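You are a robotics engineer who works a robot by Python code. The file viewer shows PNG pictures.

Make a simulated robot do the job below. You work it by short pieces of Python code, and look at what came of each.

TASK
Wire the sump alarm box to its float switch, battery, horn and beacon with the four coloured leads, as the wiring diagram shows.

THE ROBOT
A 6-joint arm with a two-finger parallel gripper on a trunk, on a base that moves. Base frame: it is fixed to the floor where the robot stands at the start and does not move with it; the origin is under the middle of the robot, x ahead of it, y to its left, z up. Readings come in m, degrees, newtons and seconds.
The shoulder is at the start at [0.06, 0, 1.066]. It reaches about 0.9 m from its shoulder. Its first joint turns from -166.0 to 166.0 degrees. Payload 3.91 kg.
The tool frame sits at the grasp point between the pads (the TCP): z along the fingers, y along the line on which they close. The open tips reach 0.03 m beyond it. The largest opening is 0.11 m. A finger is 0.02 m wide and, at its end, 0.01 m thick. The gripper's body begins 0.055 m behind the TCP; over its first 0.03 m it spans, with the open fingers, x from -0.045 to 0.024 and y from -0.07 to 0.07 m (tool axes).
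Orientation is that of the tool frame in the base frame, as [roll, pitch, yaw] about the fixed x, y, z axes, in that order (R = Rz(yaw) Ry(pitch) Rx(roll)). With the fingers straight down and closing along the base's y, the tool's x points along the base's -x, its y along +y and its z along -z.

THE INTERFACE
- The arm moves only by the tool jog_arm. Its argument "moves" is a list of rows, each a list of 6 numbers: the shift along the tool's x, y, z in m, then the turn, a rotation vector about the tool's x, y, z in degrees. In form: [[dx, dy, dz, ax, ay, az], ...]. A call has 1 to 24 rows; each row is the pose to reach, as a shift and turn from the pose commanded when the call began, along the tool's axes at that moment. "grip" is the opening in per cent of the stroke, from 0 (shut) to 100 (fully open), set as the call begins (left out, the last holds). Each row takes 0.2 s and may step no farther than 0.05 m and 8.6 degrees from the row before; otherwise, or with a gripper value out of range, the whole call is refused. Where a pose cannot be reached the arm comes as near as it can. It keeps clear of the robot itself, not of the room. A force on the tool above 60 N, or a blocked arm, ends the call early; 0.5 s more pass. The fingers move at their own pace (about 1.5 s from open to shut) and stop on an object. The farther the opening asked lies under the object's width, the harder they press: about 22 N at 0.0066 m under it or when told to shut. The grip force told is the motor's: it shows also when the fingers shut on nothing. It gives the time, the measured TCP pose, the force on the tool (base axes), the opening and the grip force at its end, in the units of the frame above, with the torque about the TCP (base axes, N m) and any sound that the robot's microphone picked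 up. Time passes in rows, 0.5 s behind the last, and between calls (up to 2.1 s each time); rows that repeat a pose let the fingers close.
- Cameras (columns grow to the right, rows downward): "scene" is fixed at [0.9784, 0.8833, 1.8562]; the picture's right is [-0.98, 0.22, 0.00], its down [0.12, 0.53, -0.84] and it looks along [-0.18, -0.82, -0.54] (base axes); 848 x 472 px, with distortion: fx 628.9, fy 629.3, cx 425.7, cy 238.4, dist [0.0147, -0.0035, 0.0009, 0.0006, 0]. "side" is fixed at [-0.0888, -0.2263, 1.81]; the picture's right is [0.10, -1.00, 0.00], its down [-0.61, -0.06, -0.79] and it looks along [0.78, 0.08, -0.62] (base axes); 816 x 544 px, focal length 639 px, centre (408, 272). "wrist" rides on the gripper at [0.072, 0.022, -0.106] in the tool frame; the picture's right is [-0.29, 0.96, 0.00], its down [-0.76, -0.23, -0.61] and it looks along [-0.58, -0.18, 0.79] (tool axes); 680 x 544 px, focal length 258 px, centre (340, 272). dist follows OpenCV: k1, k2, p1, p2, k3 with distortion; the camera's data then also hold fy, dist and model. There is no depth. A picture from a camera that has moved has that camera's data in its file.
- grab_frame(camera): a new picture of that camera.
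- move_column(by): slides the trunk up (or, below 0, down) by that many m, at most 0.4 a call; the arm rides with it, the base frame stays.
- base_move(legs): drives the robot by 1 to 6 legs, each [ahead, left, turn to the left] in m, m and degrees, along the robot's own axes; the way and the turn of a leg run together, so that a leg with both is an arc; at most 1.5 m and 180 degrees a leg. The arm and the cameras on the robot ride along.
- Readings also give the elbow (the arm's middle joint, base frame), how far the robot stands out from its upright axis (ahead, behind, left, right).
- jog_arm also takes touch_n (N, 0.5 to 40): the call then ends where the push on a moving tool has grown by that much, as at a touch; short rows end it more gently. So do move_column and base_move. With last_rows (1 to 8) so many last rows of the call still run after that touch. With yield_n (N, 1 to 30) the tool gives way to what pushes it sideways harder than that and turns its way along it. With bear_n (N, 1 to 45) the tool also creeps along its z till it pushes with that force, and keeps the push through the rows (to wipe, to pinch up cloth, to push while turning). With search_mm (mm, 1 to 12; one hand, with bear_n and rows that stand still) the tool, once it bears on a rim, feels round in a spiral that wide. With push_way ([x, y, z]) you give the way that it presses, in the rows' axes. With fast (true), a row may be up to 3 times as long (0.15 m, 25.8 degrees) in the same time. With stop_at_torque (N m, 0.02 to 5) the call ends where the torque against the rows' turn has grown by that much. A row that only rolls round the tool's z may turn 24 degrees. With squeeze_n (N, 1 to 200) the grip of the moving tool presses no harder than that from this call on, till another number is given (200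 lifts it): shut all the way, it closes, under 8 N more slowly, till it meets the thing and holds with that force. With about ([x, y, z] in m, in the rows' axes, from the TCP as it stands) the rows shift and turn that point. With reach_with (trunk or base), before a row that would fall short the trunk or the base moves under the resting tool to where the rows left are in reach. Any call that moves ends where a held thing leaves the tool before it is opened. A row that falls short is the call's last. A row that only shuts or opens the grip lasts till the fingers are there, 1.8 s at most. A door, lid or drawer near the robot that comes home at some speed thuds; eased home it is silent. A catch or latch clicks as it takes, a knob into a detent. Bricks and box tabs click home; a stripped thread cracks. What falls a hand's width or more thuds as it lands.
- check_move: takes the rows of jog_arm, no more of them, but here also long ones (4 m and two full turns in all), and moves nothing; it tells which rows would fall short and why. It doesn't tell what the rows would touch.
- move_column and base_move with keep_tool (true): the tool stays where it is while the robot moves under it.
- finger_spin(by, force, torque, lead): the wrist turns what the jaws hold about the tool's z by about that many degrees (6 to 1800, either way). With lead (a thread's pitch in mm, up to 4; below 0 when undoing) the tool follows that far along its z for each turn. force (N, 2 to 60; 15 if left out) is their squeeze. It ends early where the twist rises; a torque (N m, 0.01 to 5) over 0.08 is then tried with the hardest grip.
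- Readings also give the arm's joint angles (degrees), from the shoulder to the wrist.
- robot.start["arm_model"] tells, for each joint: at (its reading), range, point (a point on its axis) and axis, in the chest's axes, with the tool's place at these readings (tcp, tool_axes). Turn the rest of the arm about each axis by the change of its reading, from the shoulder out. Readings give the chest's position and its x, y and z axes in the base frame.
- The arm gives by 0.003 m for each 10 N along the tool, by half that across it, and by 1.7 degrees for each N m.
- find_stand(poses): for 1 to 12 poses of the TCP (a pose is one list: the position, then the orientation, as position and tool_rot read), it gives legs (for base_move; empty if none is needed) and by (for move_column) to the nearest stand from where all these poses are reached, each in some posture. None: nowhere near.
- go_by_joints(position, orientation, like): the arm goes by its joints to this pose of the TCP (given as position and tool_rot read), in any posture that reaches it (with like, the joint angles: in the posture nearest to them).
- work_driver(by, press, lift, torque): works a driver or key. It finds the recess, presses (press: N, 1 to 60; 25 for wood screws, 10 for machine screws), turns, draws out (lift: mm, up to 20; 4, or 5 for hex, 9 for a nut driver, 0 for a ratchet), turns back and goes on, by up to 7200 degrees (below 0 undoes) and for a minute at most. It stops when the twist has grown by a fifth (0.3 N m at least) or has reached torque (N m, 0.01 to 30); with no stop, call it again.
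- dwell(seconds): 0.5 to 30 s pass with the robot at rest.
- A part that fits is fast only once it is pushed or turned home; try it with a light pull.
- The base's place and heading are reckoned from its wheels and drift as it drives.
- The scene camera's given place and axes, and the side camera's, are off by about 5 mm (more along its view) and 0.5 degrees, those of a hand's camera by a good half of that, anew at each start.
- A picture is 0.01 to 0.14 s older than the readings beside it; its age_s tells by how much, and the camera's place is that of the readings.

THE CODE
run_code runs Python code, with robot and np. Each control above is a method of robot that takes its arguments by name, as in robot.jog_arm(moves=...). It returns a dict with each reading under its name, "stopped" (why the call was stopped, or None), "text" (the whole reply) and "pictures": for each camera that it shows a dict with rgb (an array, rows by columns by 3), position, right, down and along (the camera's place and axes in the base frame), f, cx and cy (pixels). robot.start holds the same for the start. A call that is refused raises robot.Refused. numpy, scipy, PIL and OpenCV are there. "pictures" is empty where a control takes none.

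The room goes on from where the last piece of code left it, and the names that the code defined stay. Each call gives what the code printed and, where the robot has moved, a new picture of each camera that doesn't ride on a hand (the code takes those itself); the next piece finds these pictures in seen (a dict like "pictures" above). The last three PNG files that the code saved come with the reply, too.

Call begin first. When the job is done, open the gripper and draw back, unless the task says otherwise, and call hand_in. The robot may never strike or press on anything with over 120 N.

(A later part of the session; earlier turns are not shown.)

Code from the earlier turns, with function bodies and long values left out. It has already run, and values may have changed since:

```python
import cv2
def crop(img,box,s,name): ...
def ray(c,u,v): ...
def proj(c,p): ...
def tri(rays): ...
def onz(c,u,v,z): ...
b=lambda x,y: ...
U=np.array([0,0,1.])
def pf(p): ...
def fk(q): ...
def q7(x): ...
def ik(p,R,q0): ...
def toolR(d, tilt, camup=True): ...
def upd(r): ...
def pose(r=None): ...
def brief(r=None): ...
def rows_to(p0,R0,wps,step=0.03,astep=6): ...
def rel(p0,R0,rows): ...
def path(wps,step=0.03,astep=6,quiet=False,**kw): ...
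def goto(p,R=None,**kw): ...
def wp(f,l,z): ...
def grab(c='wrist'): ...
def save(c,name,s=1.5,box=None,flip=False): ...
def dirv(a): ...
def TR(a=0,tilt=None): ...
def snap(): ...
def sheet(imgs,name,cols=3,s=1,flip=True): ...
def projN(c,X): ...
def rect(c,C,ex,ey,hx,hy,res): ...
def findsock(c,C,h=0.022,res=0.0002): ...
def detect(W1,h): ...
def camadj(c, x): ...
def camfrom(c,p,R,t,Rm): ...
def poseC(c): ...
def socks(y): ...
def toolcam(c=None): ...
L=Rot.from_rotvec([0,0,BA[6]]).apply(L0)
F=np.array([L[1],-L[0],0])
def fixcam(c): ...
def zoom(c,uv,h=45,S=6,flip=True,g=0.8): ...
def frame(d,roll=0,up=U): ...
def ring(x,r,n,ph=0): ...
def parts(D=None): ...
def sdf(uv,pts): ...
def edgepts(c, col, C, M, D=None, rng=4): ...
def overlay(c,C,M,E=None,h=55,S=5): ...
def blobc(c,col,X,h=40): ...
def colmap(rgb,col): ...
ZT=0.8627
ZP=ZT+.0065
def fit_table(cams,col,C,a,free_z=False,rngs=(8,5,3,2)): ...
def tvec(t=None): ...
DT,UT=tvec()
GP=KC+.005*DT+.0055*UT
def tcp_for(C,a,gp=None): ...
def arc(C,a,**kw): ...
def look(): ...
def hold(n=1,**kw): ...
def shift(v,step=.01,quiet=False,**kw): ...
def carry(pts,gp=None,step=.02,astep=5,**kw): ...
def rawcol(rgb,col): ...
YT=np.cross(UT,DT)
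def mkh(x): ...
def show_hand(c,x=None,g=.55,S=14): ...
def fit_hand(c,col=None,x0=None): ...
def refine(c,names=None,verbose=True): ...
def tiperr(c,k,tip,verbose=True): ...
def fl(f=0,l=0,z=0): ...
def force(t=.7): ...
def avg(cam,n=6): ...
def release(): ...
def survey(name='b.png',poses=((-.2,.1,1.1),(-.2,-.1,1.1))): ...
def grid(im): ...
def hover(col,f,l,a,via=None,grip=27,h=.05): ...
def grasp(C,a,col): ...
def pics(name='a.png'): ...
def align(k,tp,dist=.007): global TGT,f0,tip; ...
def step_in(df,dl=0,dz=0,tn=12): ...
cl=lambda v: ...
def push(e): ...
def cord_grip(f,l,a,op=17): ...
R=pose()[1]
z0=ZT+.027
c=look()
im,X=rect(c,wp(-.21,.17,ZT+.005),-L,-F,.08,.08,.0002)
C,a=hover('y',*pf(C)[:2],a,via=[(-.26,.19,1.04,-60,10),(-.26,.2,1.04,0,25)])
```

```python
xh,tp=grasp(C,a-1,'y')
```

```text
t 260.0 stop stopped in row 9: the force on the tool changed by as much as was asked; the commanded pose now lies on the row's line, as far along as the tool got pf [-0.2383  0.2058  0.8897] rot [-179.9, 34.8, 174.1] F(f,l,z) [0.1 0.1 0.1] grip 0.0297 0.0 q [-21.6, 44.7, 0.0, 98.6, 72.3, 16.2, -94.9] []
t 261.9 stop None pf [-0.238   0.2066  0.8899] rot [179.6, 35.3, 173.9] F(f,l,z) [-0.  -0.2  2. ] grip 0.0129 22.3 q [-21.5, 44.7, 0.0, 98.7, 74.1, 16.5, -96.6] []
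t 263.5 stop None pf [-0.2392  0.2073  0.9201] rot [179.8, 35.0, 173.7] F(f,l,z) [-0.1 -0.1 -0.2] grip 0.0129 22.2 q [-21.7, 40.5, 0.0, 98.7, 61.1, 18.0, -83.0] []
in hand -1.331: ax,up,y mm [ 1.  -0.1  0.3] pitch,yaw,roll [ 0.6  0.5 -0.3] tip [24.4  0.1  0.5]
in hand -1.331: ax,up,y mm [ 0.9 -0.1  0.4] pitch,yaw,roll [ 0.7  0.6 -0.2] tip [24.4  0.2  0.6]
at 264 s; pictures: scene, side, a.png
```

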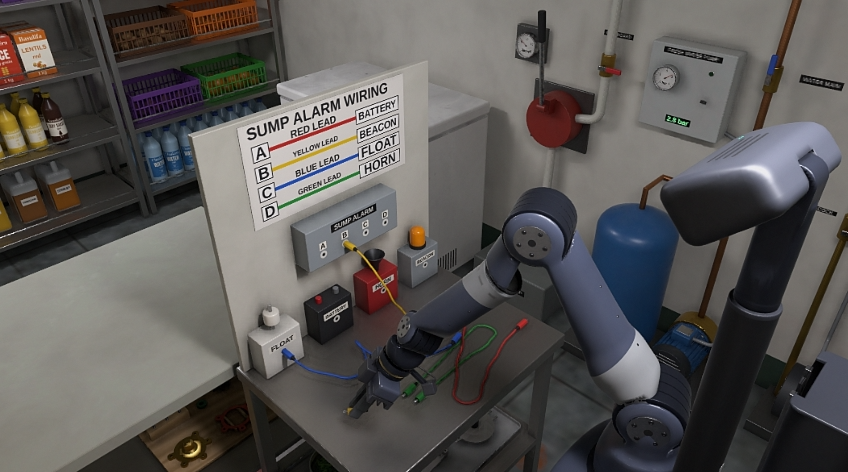

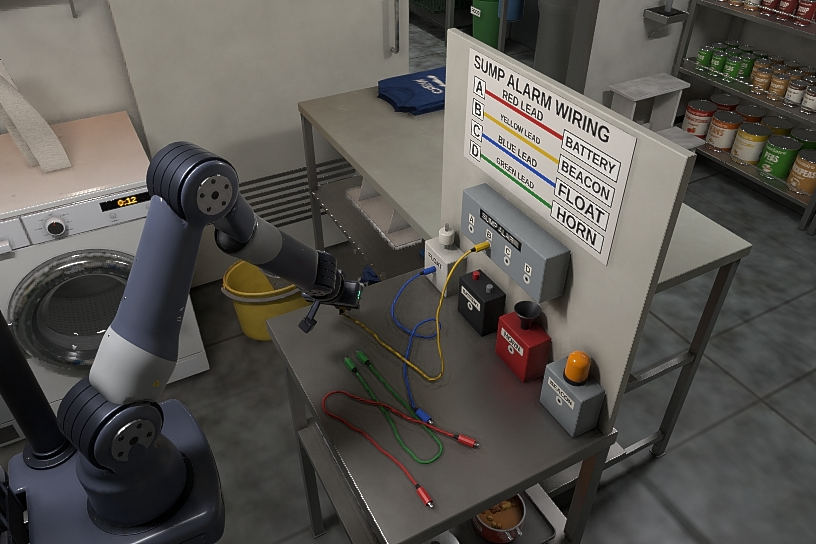

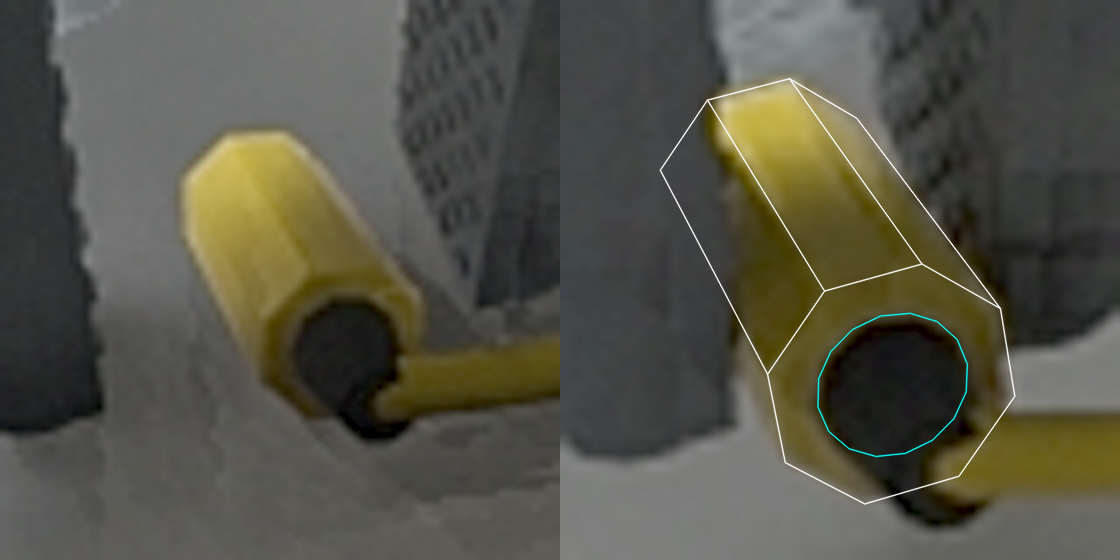

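```python
carry([(-.24,.2,.12,45),(-.26,.1,.16,15),(-.26,-.05,.17,0)],step=.015,astep=4)
pics('b.png')
carry([(-.22,-.19,.15,0),(-.14,-.23,.11,0),(-.075,-.222,.065,0)],step=.015)
pics()
c=look();xh,tp=fit_hand(c);save(c,'c.png',flip=True)
```

```text
t 270.0 stop None pf [-0.2709 -0.0507  1.0554] rot [-179.9, 35.0, 124.7] F(f,l,z) [ 0.5 -0.5 -0.1] grip 0.0129 22.2 q [3.0, 11.2, 0.0, 111.3, 4.6, 22.6, -6.8] []
t 275.7 stop None pf [-0.0882 -0.2224  0.9509] rot [-179.9, 35.0, 124.7] F(f,l,z) [ 0.6 -0.4  0.3] grip 0.0129 22.7 q [20.9, 49.6, 0.0, 72.8, 26.9, 26.9, -41.8] []
in hand -1.410: ax,up,y mm [ 0.9 -0.6  0.3] pitch,yaw,roll [-1.2  0.3 44.2] tip [24.4 -1.1  0.4]
in hand -1.406: ax,up,y mm [ 1.  -0.6  0.3] pitch,yaw,roll [-0.9  0.3 -0.5] tip [24.5 -1.   0.4]
at 276 s; pictures: scene, side, b.png, a.png, c.png
```

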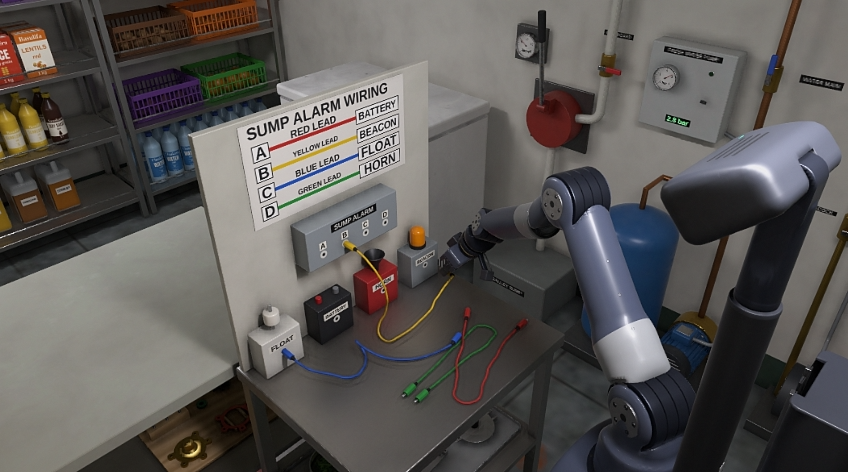

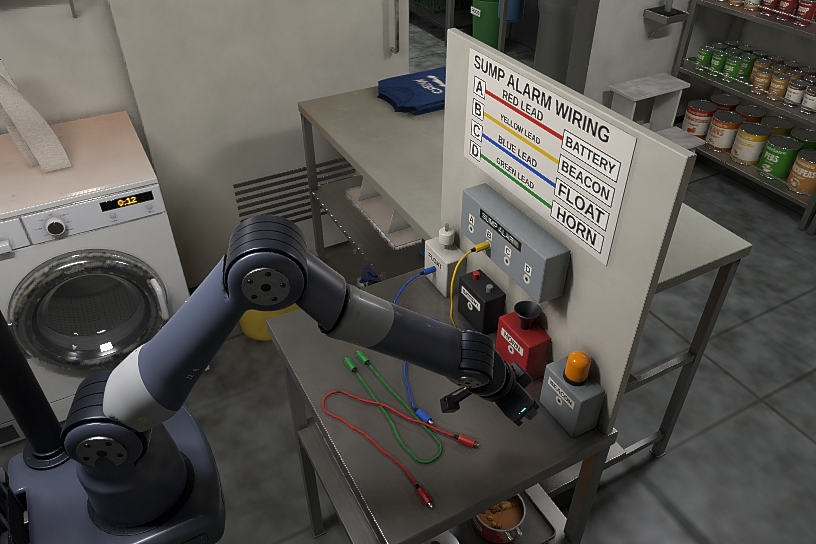

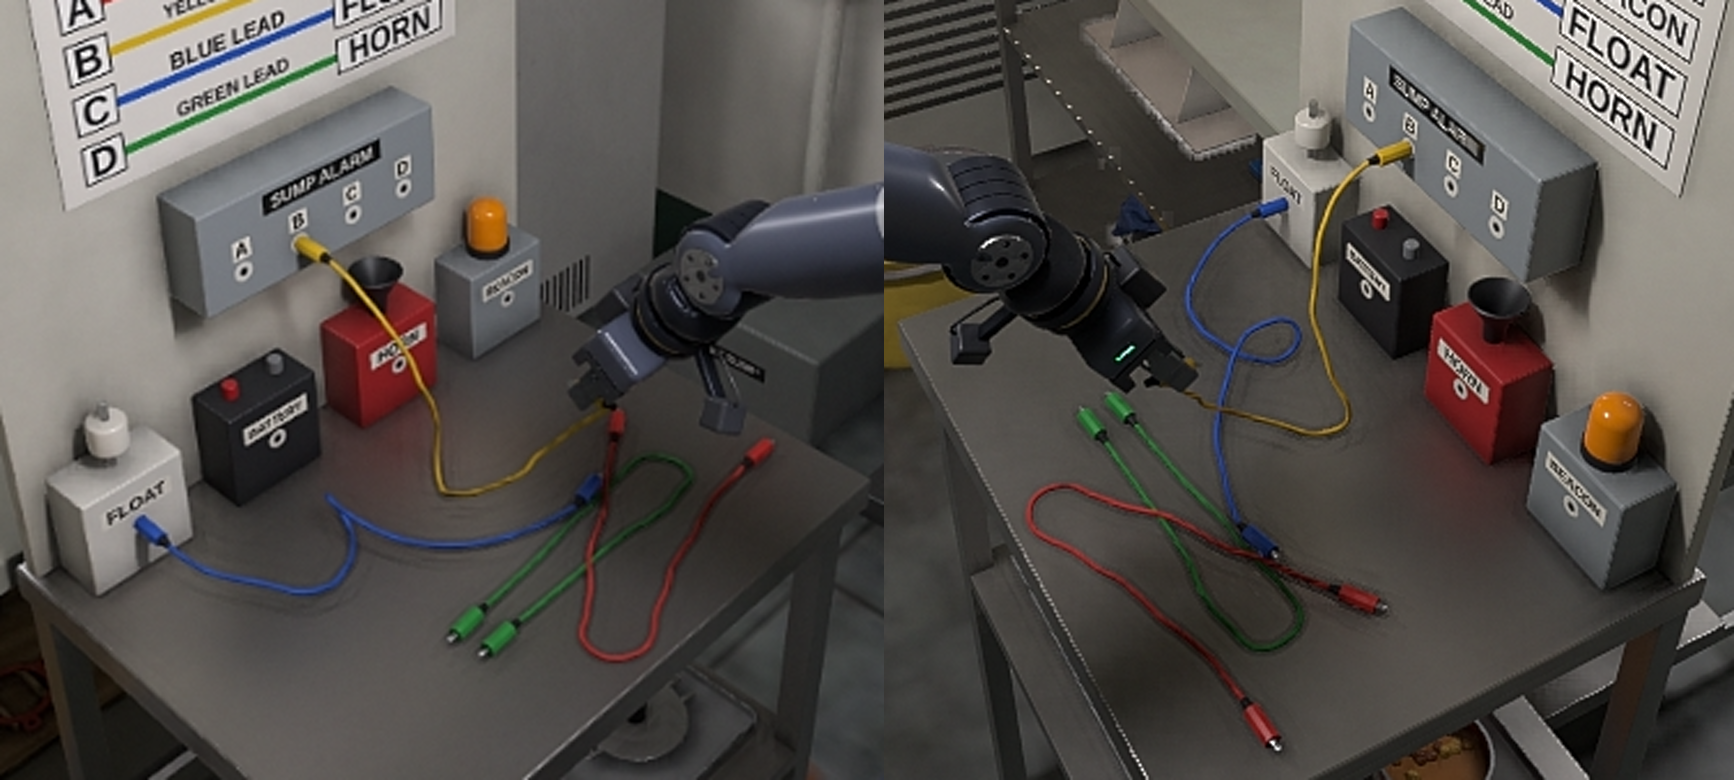

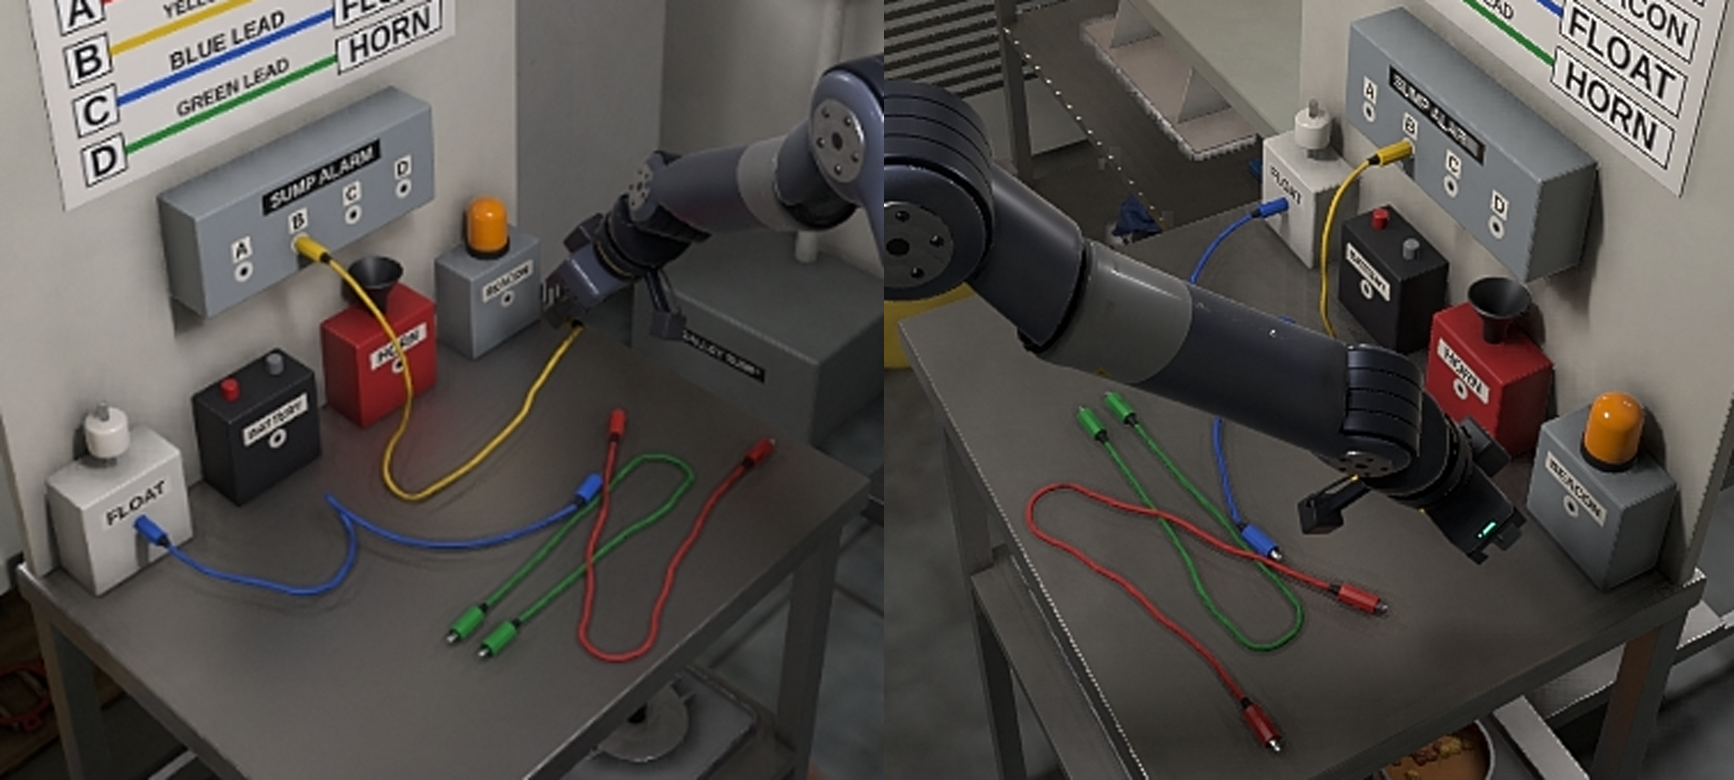

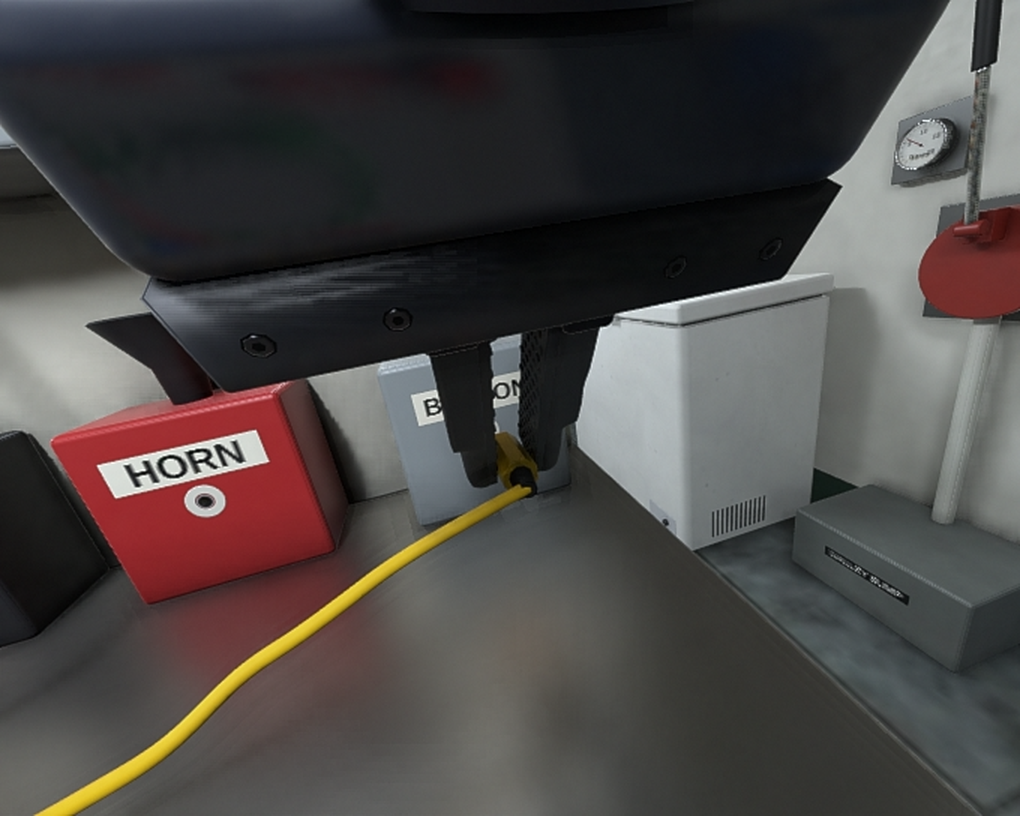

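```python
e=align('beacon',GP+.024*DT+.0006*UT+.0004*YT)
ok=push(e);print(ok)
```

```text
refine ['horn'] d(f,l,z) mm [-0.1  0.1  0. ] cost 0.0
tip - socket (f,l,z) mm [-15.3  -0.3  -0.3] axis yaw -0.4 pitch 0.3
refine ['horn'] d(f,l,z) mm [ 0.2 -0.   0.5] cost 0.3
tip - socket (f,l,z) mm [-6.6  1.3  0.3] axis yaw -0.4 pitch 0.3
refine ['horn'] d(f,l,z) mm [-0.5  0.5 -0.3] cost 0.7
tip - socket (f,l,z) mm [-7.8 -0.9  0.6] axis yaw -0.4 pitch 0.2
tip [ 0.8 -0.2  0.6] F [-2.3  2.9  0.6] []
tip [ 1.2 -0.2  0.6] F [-1.6  3.3  0.5] []
tip [2.2 0.  0.6] F [-3.7  2.4  0.9] []
tip [3.7 0.3 0.5] F [-6.4  1.4  0.6] []
tip [4.  0.3 0.5] F [-6.4  2.   1.9] []
tip [4.5 0.  0.6] F [-9.7 -0.5  0.8] []
tip [ 6.3 -0.5  0.9] F [-8.2 -0.2 -0.8] []
tip [ 8.4 -0.1  0.7] F [-8.6  1.2  0.2] ['heard: snap']
tip [9.2 0.  0.4] F [-8.9 -0.3 -2.1] []
tip [9.2 0.  0.4] F [-13.4   0.7  -0.6] []
ease
tip [9.8 0.2 0.4] F [-7.3  0.7 -0.8] []
tip [9.4 0.1 0.5] F [-0.1 -0.9 -3.2] []
tip [9.6 0.4 0.5] F [ 1.3 -2.  -3.2] []
tip [ 8.5 -0.4  0.8] F [ 2.8 -2.3 -1.9] []
tip [ 8.6 -0.1  0.8] F [-1.3 -1.2 -0.1] []
True
at 308 s; pictures: scene, side, a.png
```

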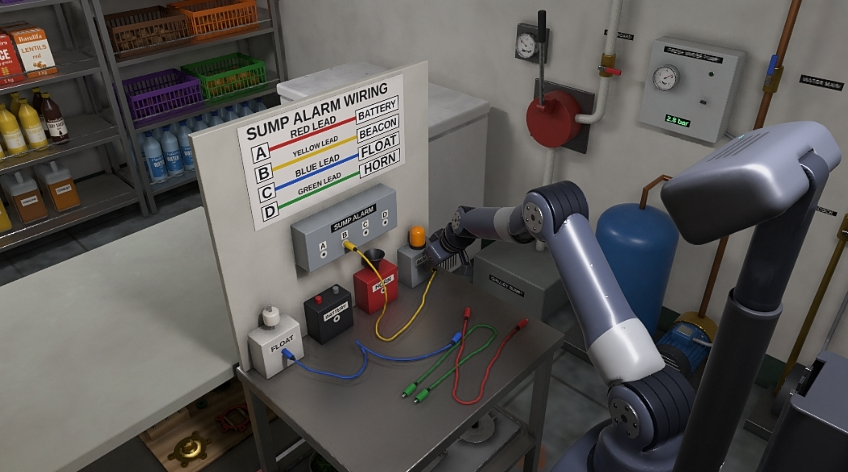

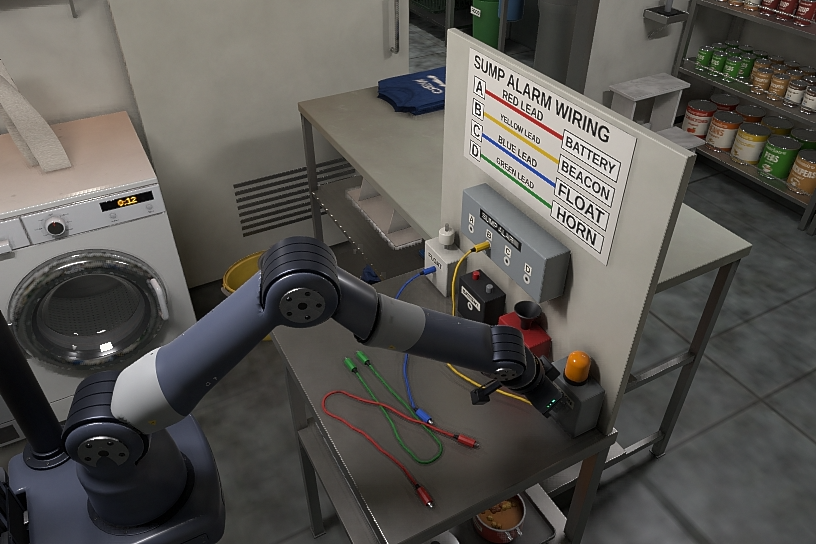

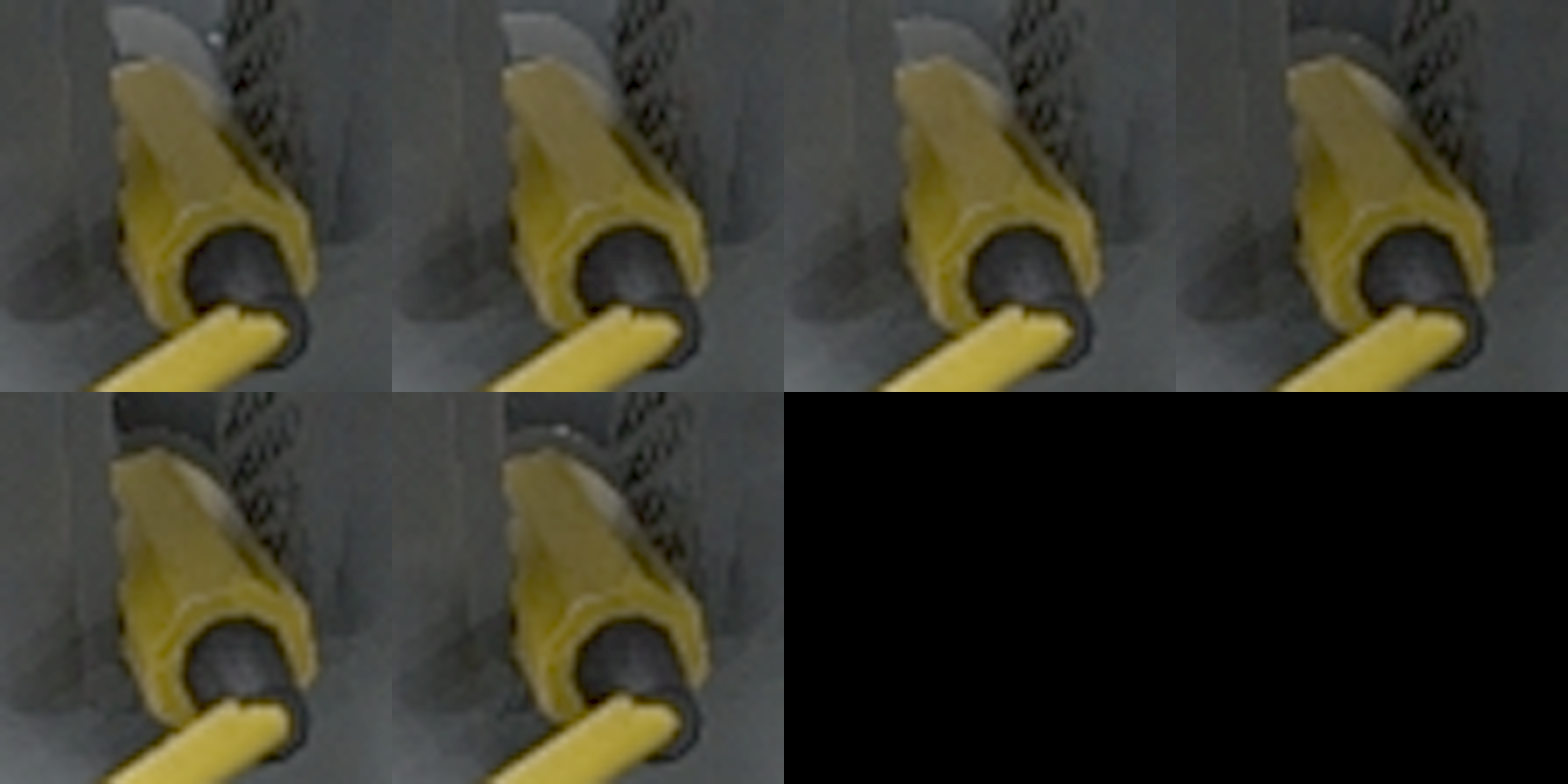

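```python
step_in(.003);step_in(-.003)
release()
c=look();save(c,'a.png',flip=True)
goto(wp(-.2,-.18,1.1),TR(0,15),quiet=True)
cs=survey(poses=((-.25,-.12,1.1),(-.27,.05,1.1)))
```

```text
tip [ 8.9 -0.   0.7] F [-6.  -2.3 -0.9] []
tip [9.  0.  0.8] F [-0.9 -2.3 -0.4] []
t 316.0 stop None pf [-0.0687 -0.2219  1.016 ] rot [179.8, 35.0, 124.6] F(f,l,z) [-1.4  0.2  0.6] grip 0.0309 0.1 q [20.2, 46.5, 0.0, 65.5, 19.9, 36.3, -33.0] []
at 323 s; pictures: scene, side, a.png, b.png
```

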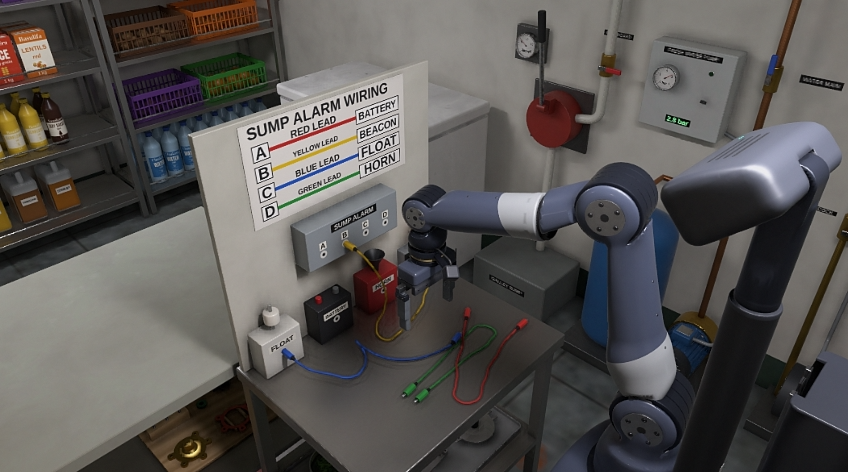

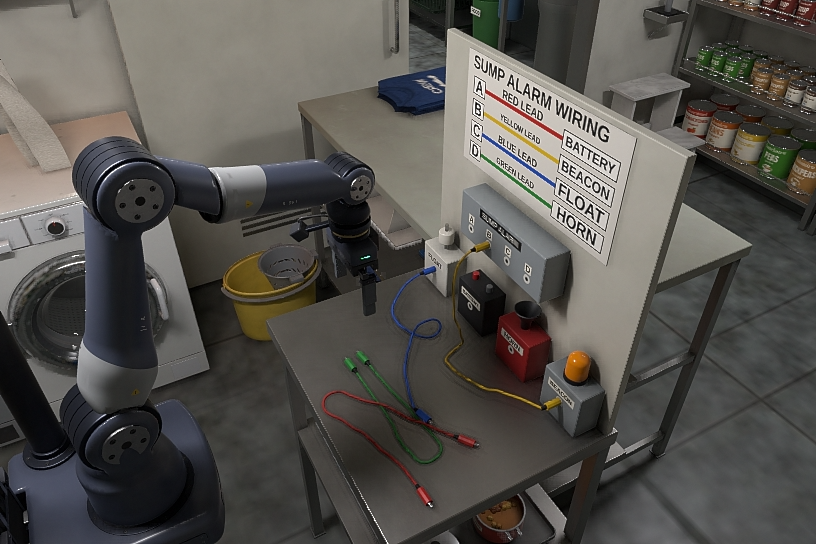

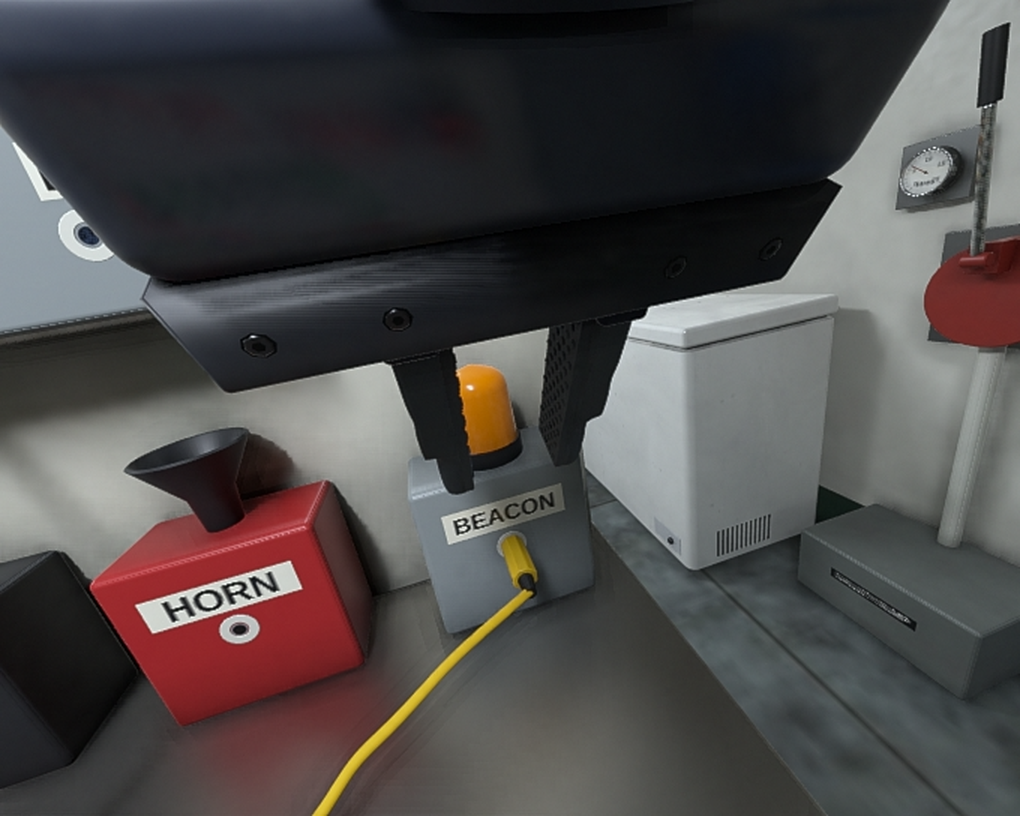

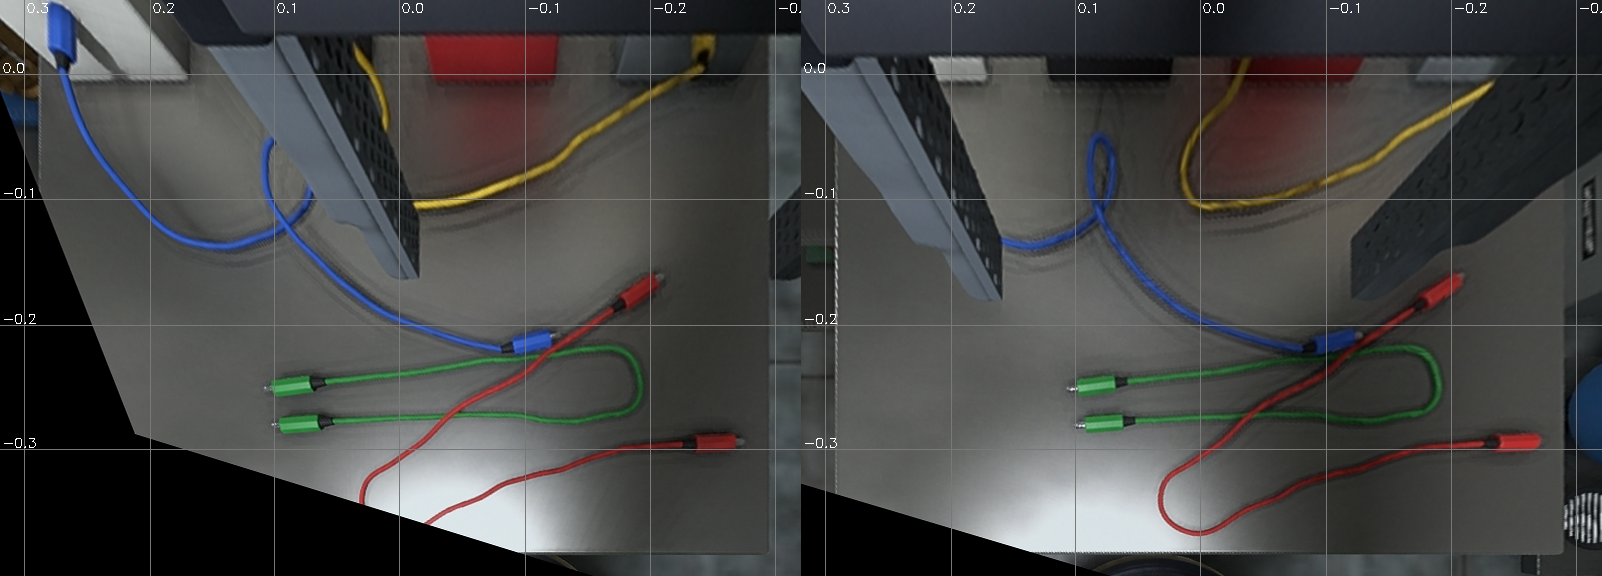

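```python
goto(wp(-.23,-.01,1.06),TR(-107,0),quiet=True,grip=17)
goto(wp(-.204,-.02,z0+.06),TR(-107,0),step=.015,touch_n=5)
c=look();im,X=rect(c,wp(-.204,-.02,ZT+.003),-L,-F,.1,.06,.0002)
cv2.drawMarker(im,(500,300),(255,255,255),cv2.MARKER_CROSS,20);save(im,'a.png',1);save(c,'b.png',flip=True)
```

```text
t 331.7 stop None pf [-0.2063 -0.0205  0.9514] rot [179.8, -0.3, 17.9] F(f,l,z) [-0.5  0.2  0.4] grip 0.0188 0.1 q [-1.7, 41.6, 0.0, 80.0, 0.3, 58.1, 108.3] []
at 332 s; pictures: scene, side, a.png, b.png
```

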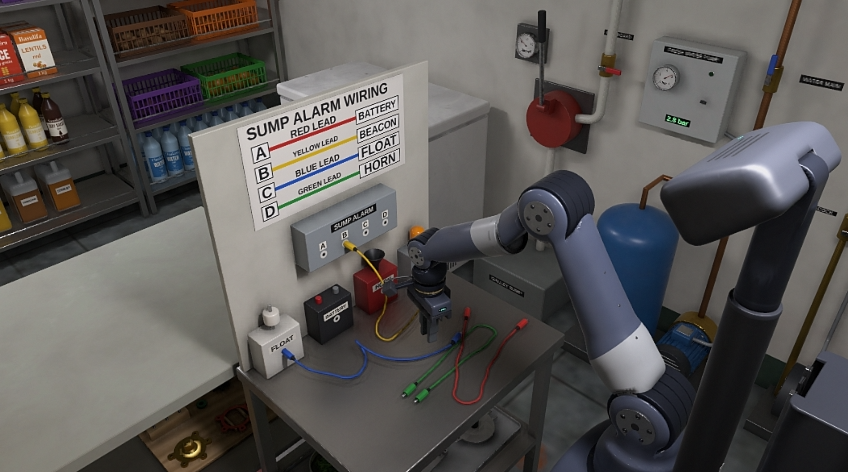

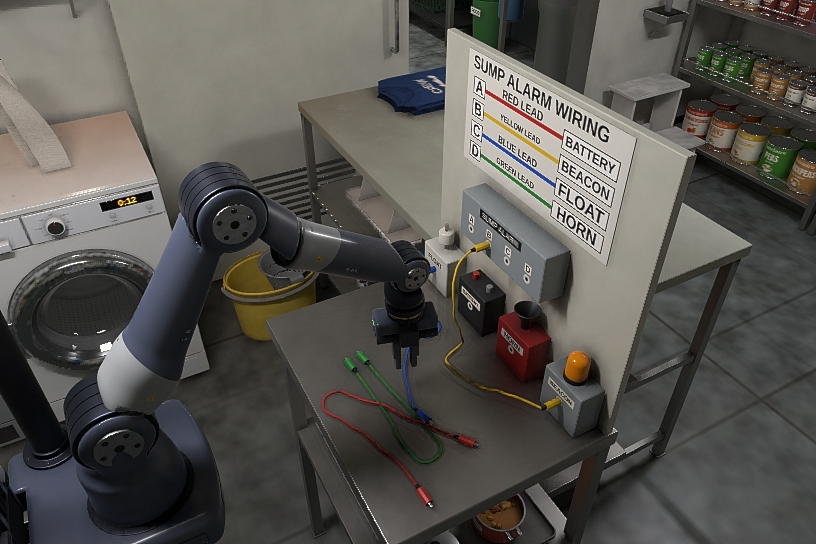

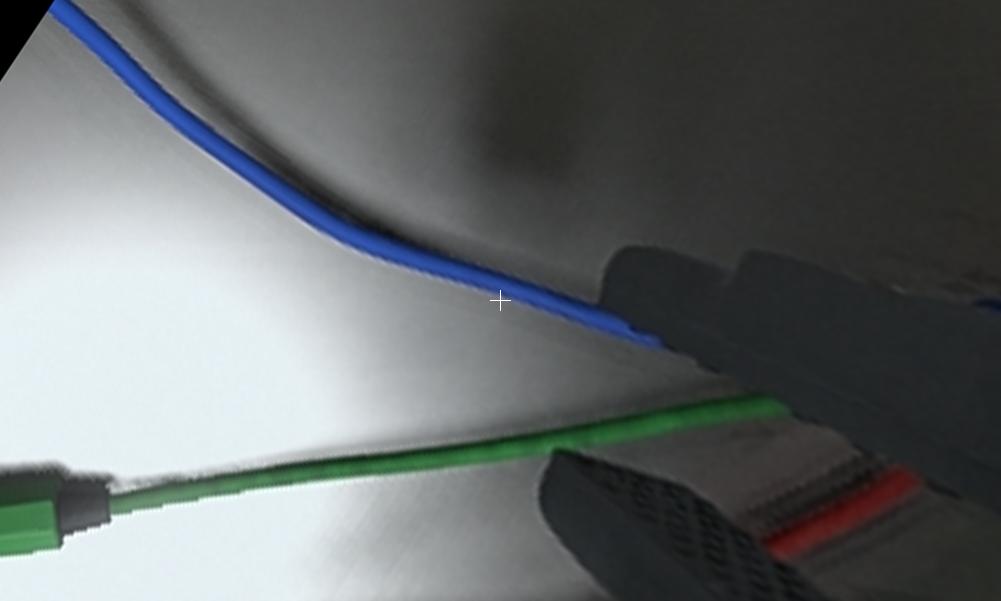

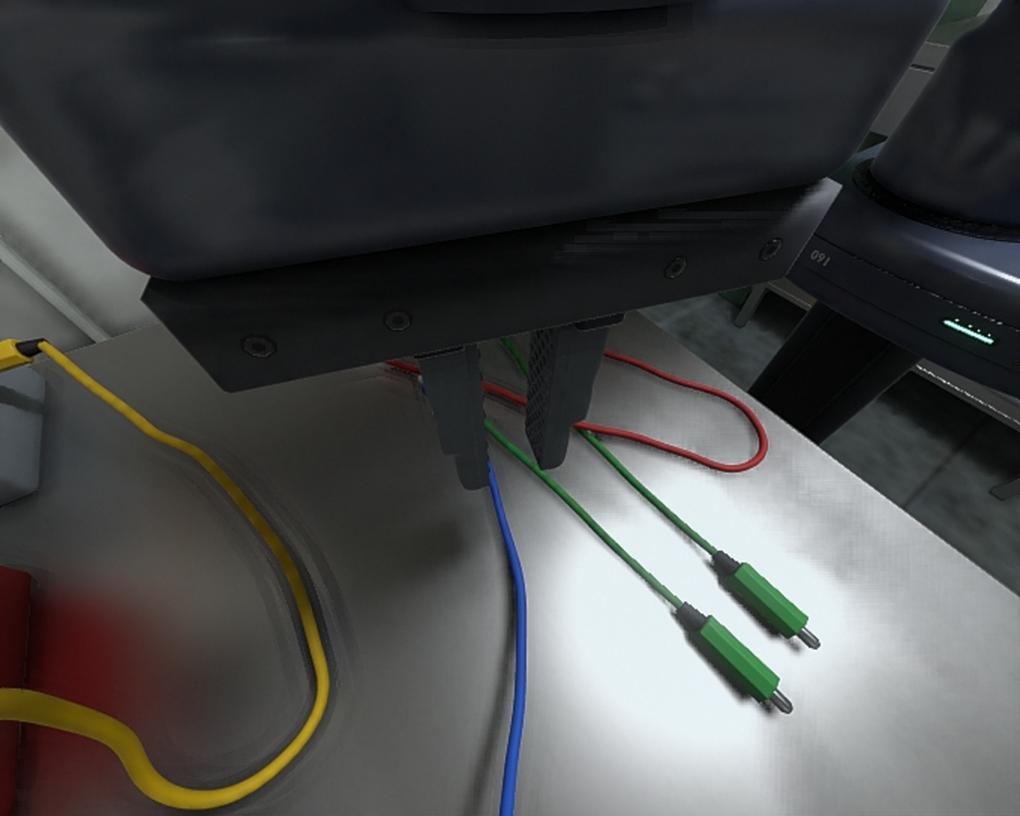

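```python
c=cord_grip(-.2012,-.02,-108,op=15)
if pose()[0][2]<.8915:
    hold(1,grip=0,squeeze_n=10);hold(4);brief()
    R=pose()[1];R2=TR(-90,0)
    path([(wp(-.197,-.012,z0+.03),R),(wp(-.19,-.02,z0+.075),R),(wp(-.18,-.052,z0+.075),R2)],step=.006,astep=3)
c=look();save(c,'b.png',flip=True);pics()
```

```text
t 338.2 stop stopped in row 12: the force on the tool changed by as much as was asked; the commanded pose now lies on the row's line, as far along as the tool got pf [-0.2022 -0.0201  0.8902] rot [-180.0, 0.0, 16.8] F(f,l,z) [0.5 0.9 0.2] grip 0.0161 0.1 q [-1.7, 48.4, 0.0, 80.5, 0.1, 51.1, 109.3] []
t 341.0 stop None pf [-0.2022 -0.0201  0.8901] rot [179.9, 0.4, 16.3] F(f,l,z) [0.9 0.7 2.4] grip 0.004 11.9 q [-1.8, 48.4, 0.0, 80.6, -0.5, 50.9, 110.4] []
t 345.7 stop None pf [-0.1804 -0.0533  0.965 ] rot [180.0, -0.5, 34.6] F(f,l,z) [ 1.   0.5 -0.2] grip 0.004 11.8 q [2.2, 43.9, 0.0, 73.2, 0.6, 62.8, 87.5] []
at 347 s; pictures: scene, side, b.png, a.png
```

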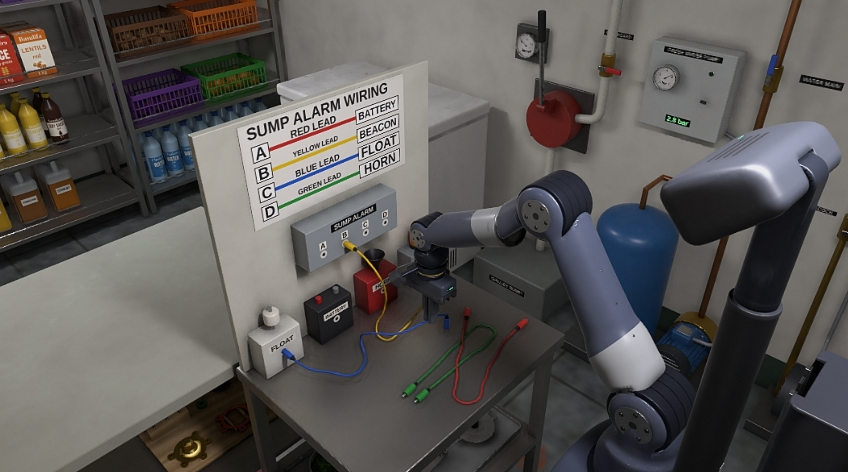

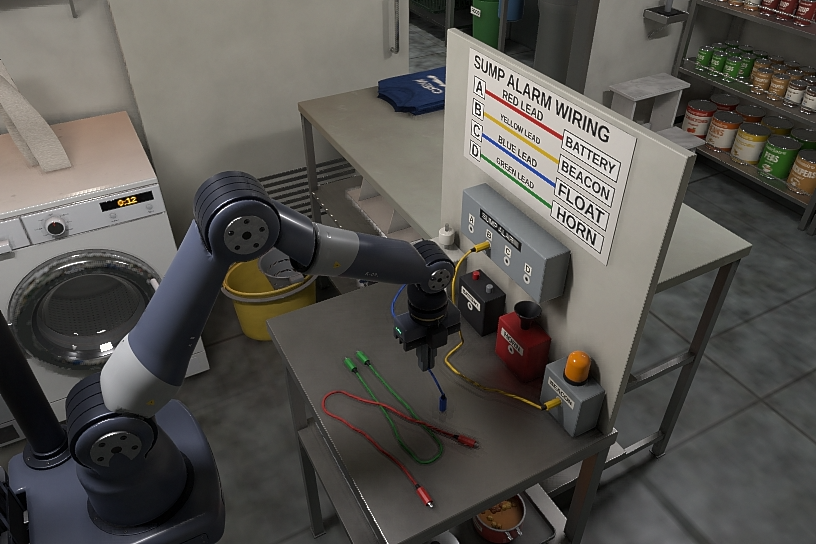

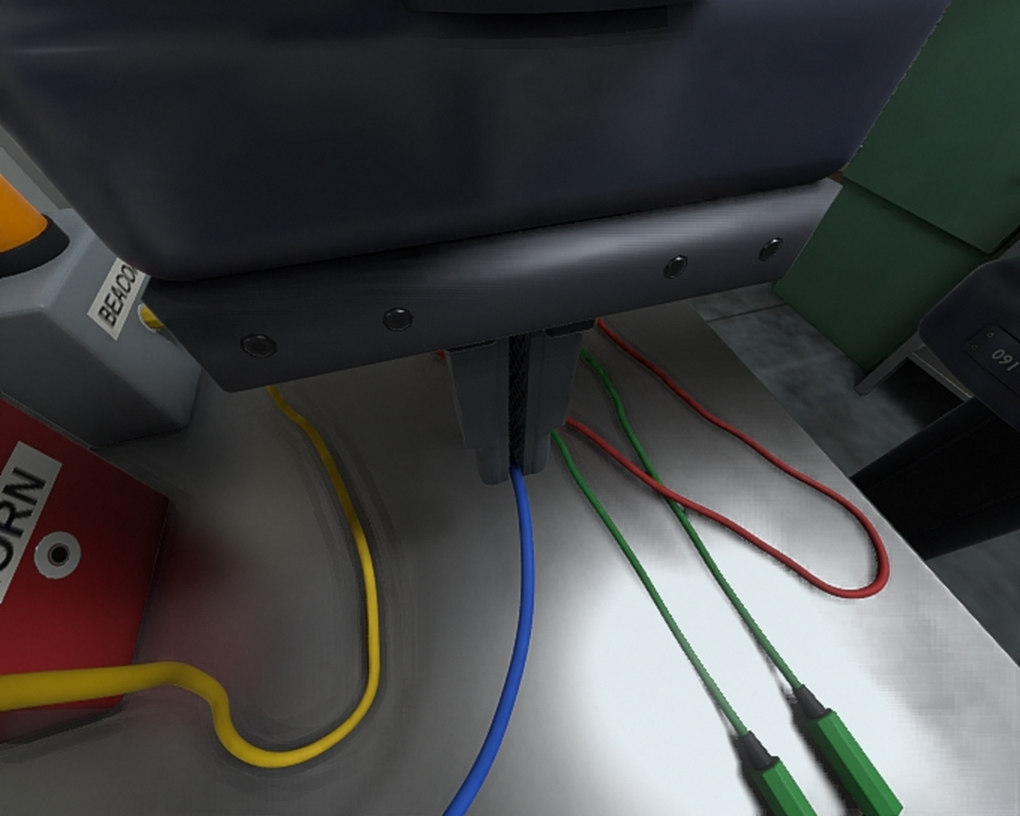

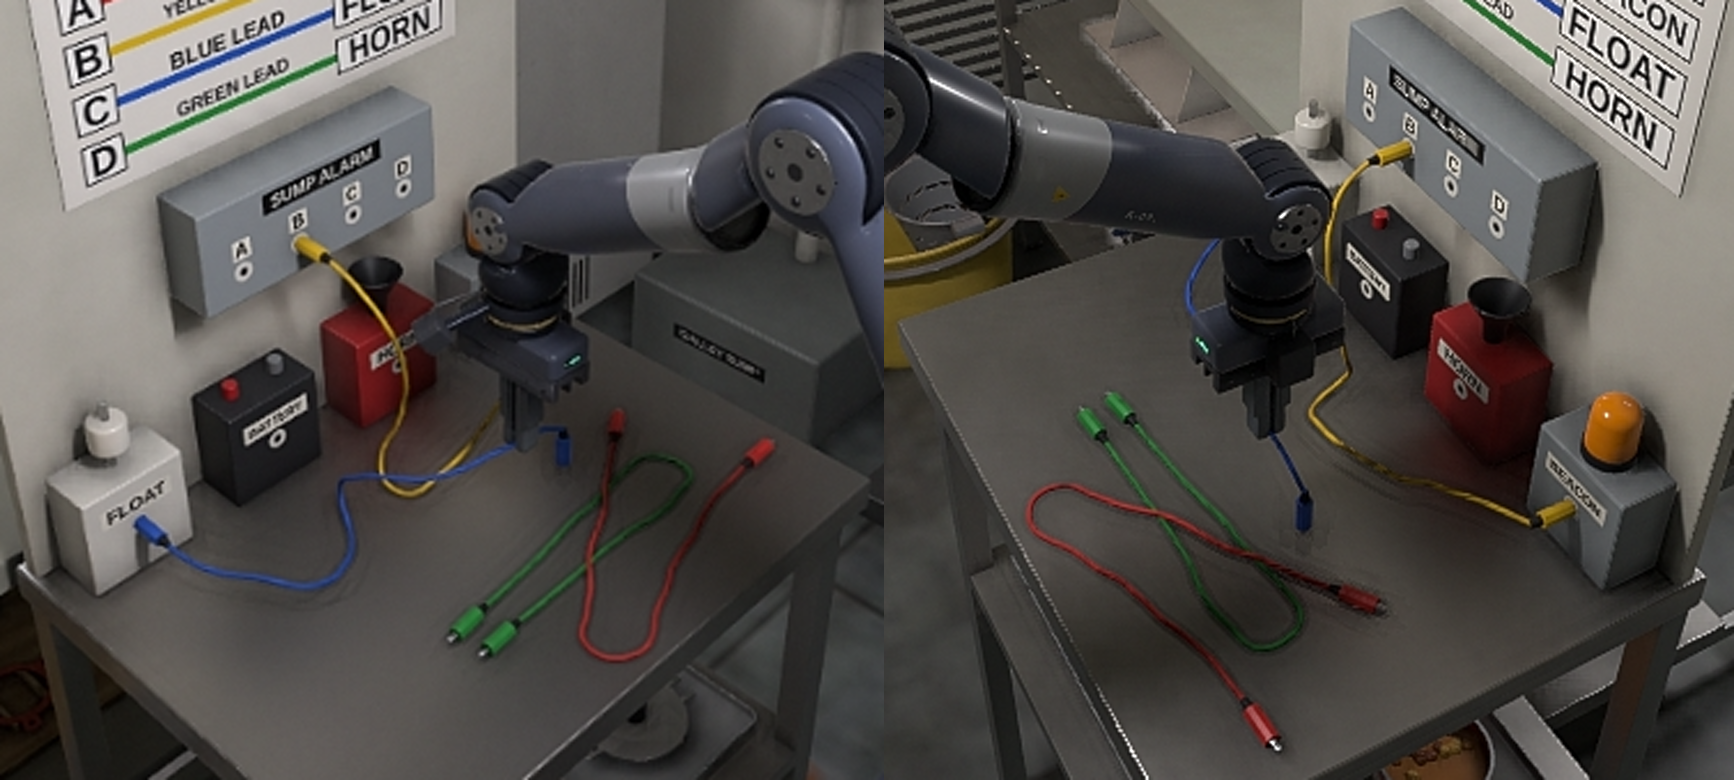

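```python
path([(wp(-.172,-.055,z0+.062),R2),(wp(-.18,-.03,z0+.04),R2),(wp(-.187,-.01,z0+.015),R2),(wp(-.188,-.004,z0+.002),R2)],step=.005)
hold(1,grip=20,squeeze_n=200)
shift(.07*U,step=.015,quiet=True);shift(fl(-.04,-.07,.05),step=.02,grip=60)
c=look();save(c,'b.png',flip=True)
im,X=rect(c,wp(-.18,-.09,ZT+.005),-L,-F,.1,.08,.0002);cv2.drawMarker(im,(500,400),(255,255,255),cv2.MARKER_CROSS,20);save(im,'a.png',1)
```

```text
t 351.3 stop None pf [-0.1884 -0.0037  0.8916] rot [179.9, 0.2, 34.6] F(f,l,z) [ 0.8 -0.1 -0.7] grip 0.004 12.0 q [-3.6, 49.9, 0.0, 77.1, -0.3, 52.9, 93.8] []
t 354.8 stop None pf [-0.2282 -0.0729  1.0095] rot [-180.0, 0.3, 34.6] F(f,l,z) [-0.4  1.  -0.1] grip 0.0665 0.0 q [4.5, 34.0, 0.0, 81.1, -0.3, 64.9, 85.6] []
at 355 s; pictures: scene, side, b.png, a.png
```

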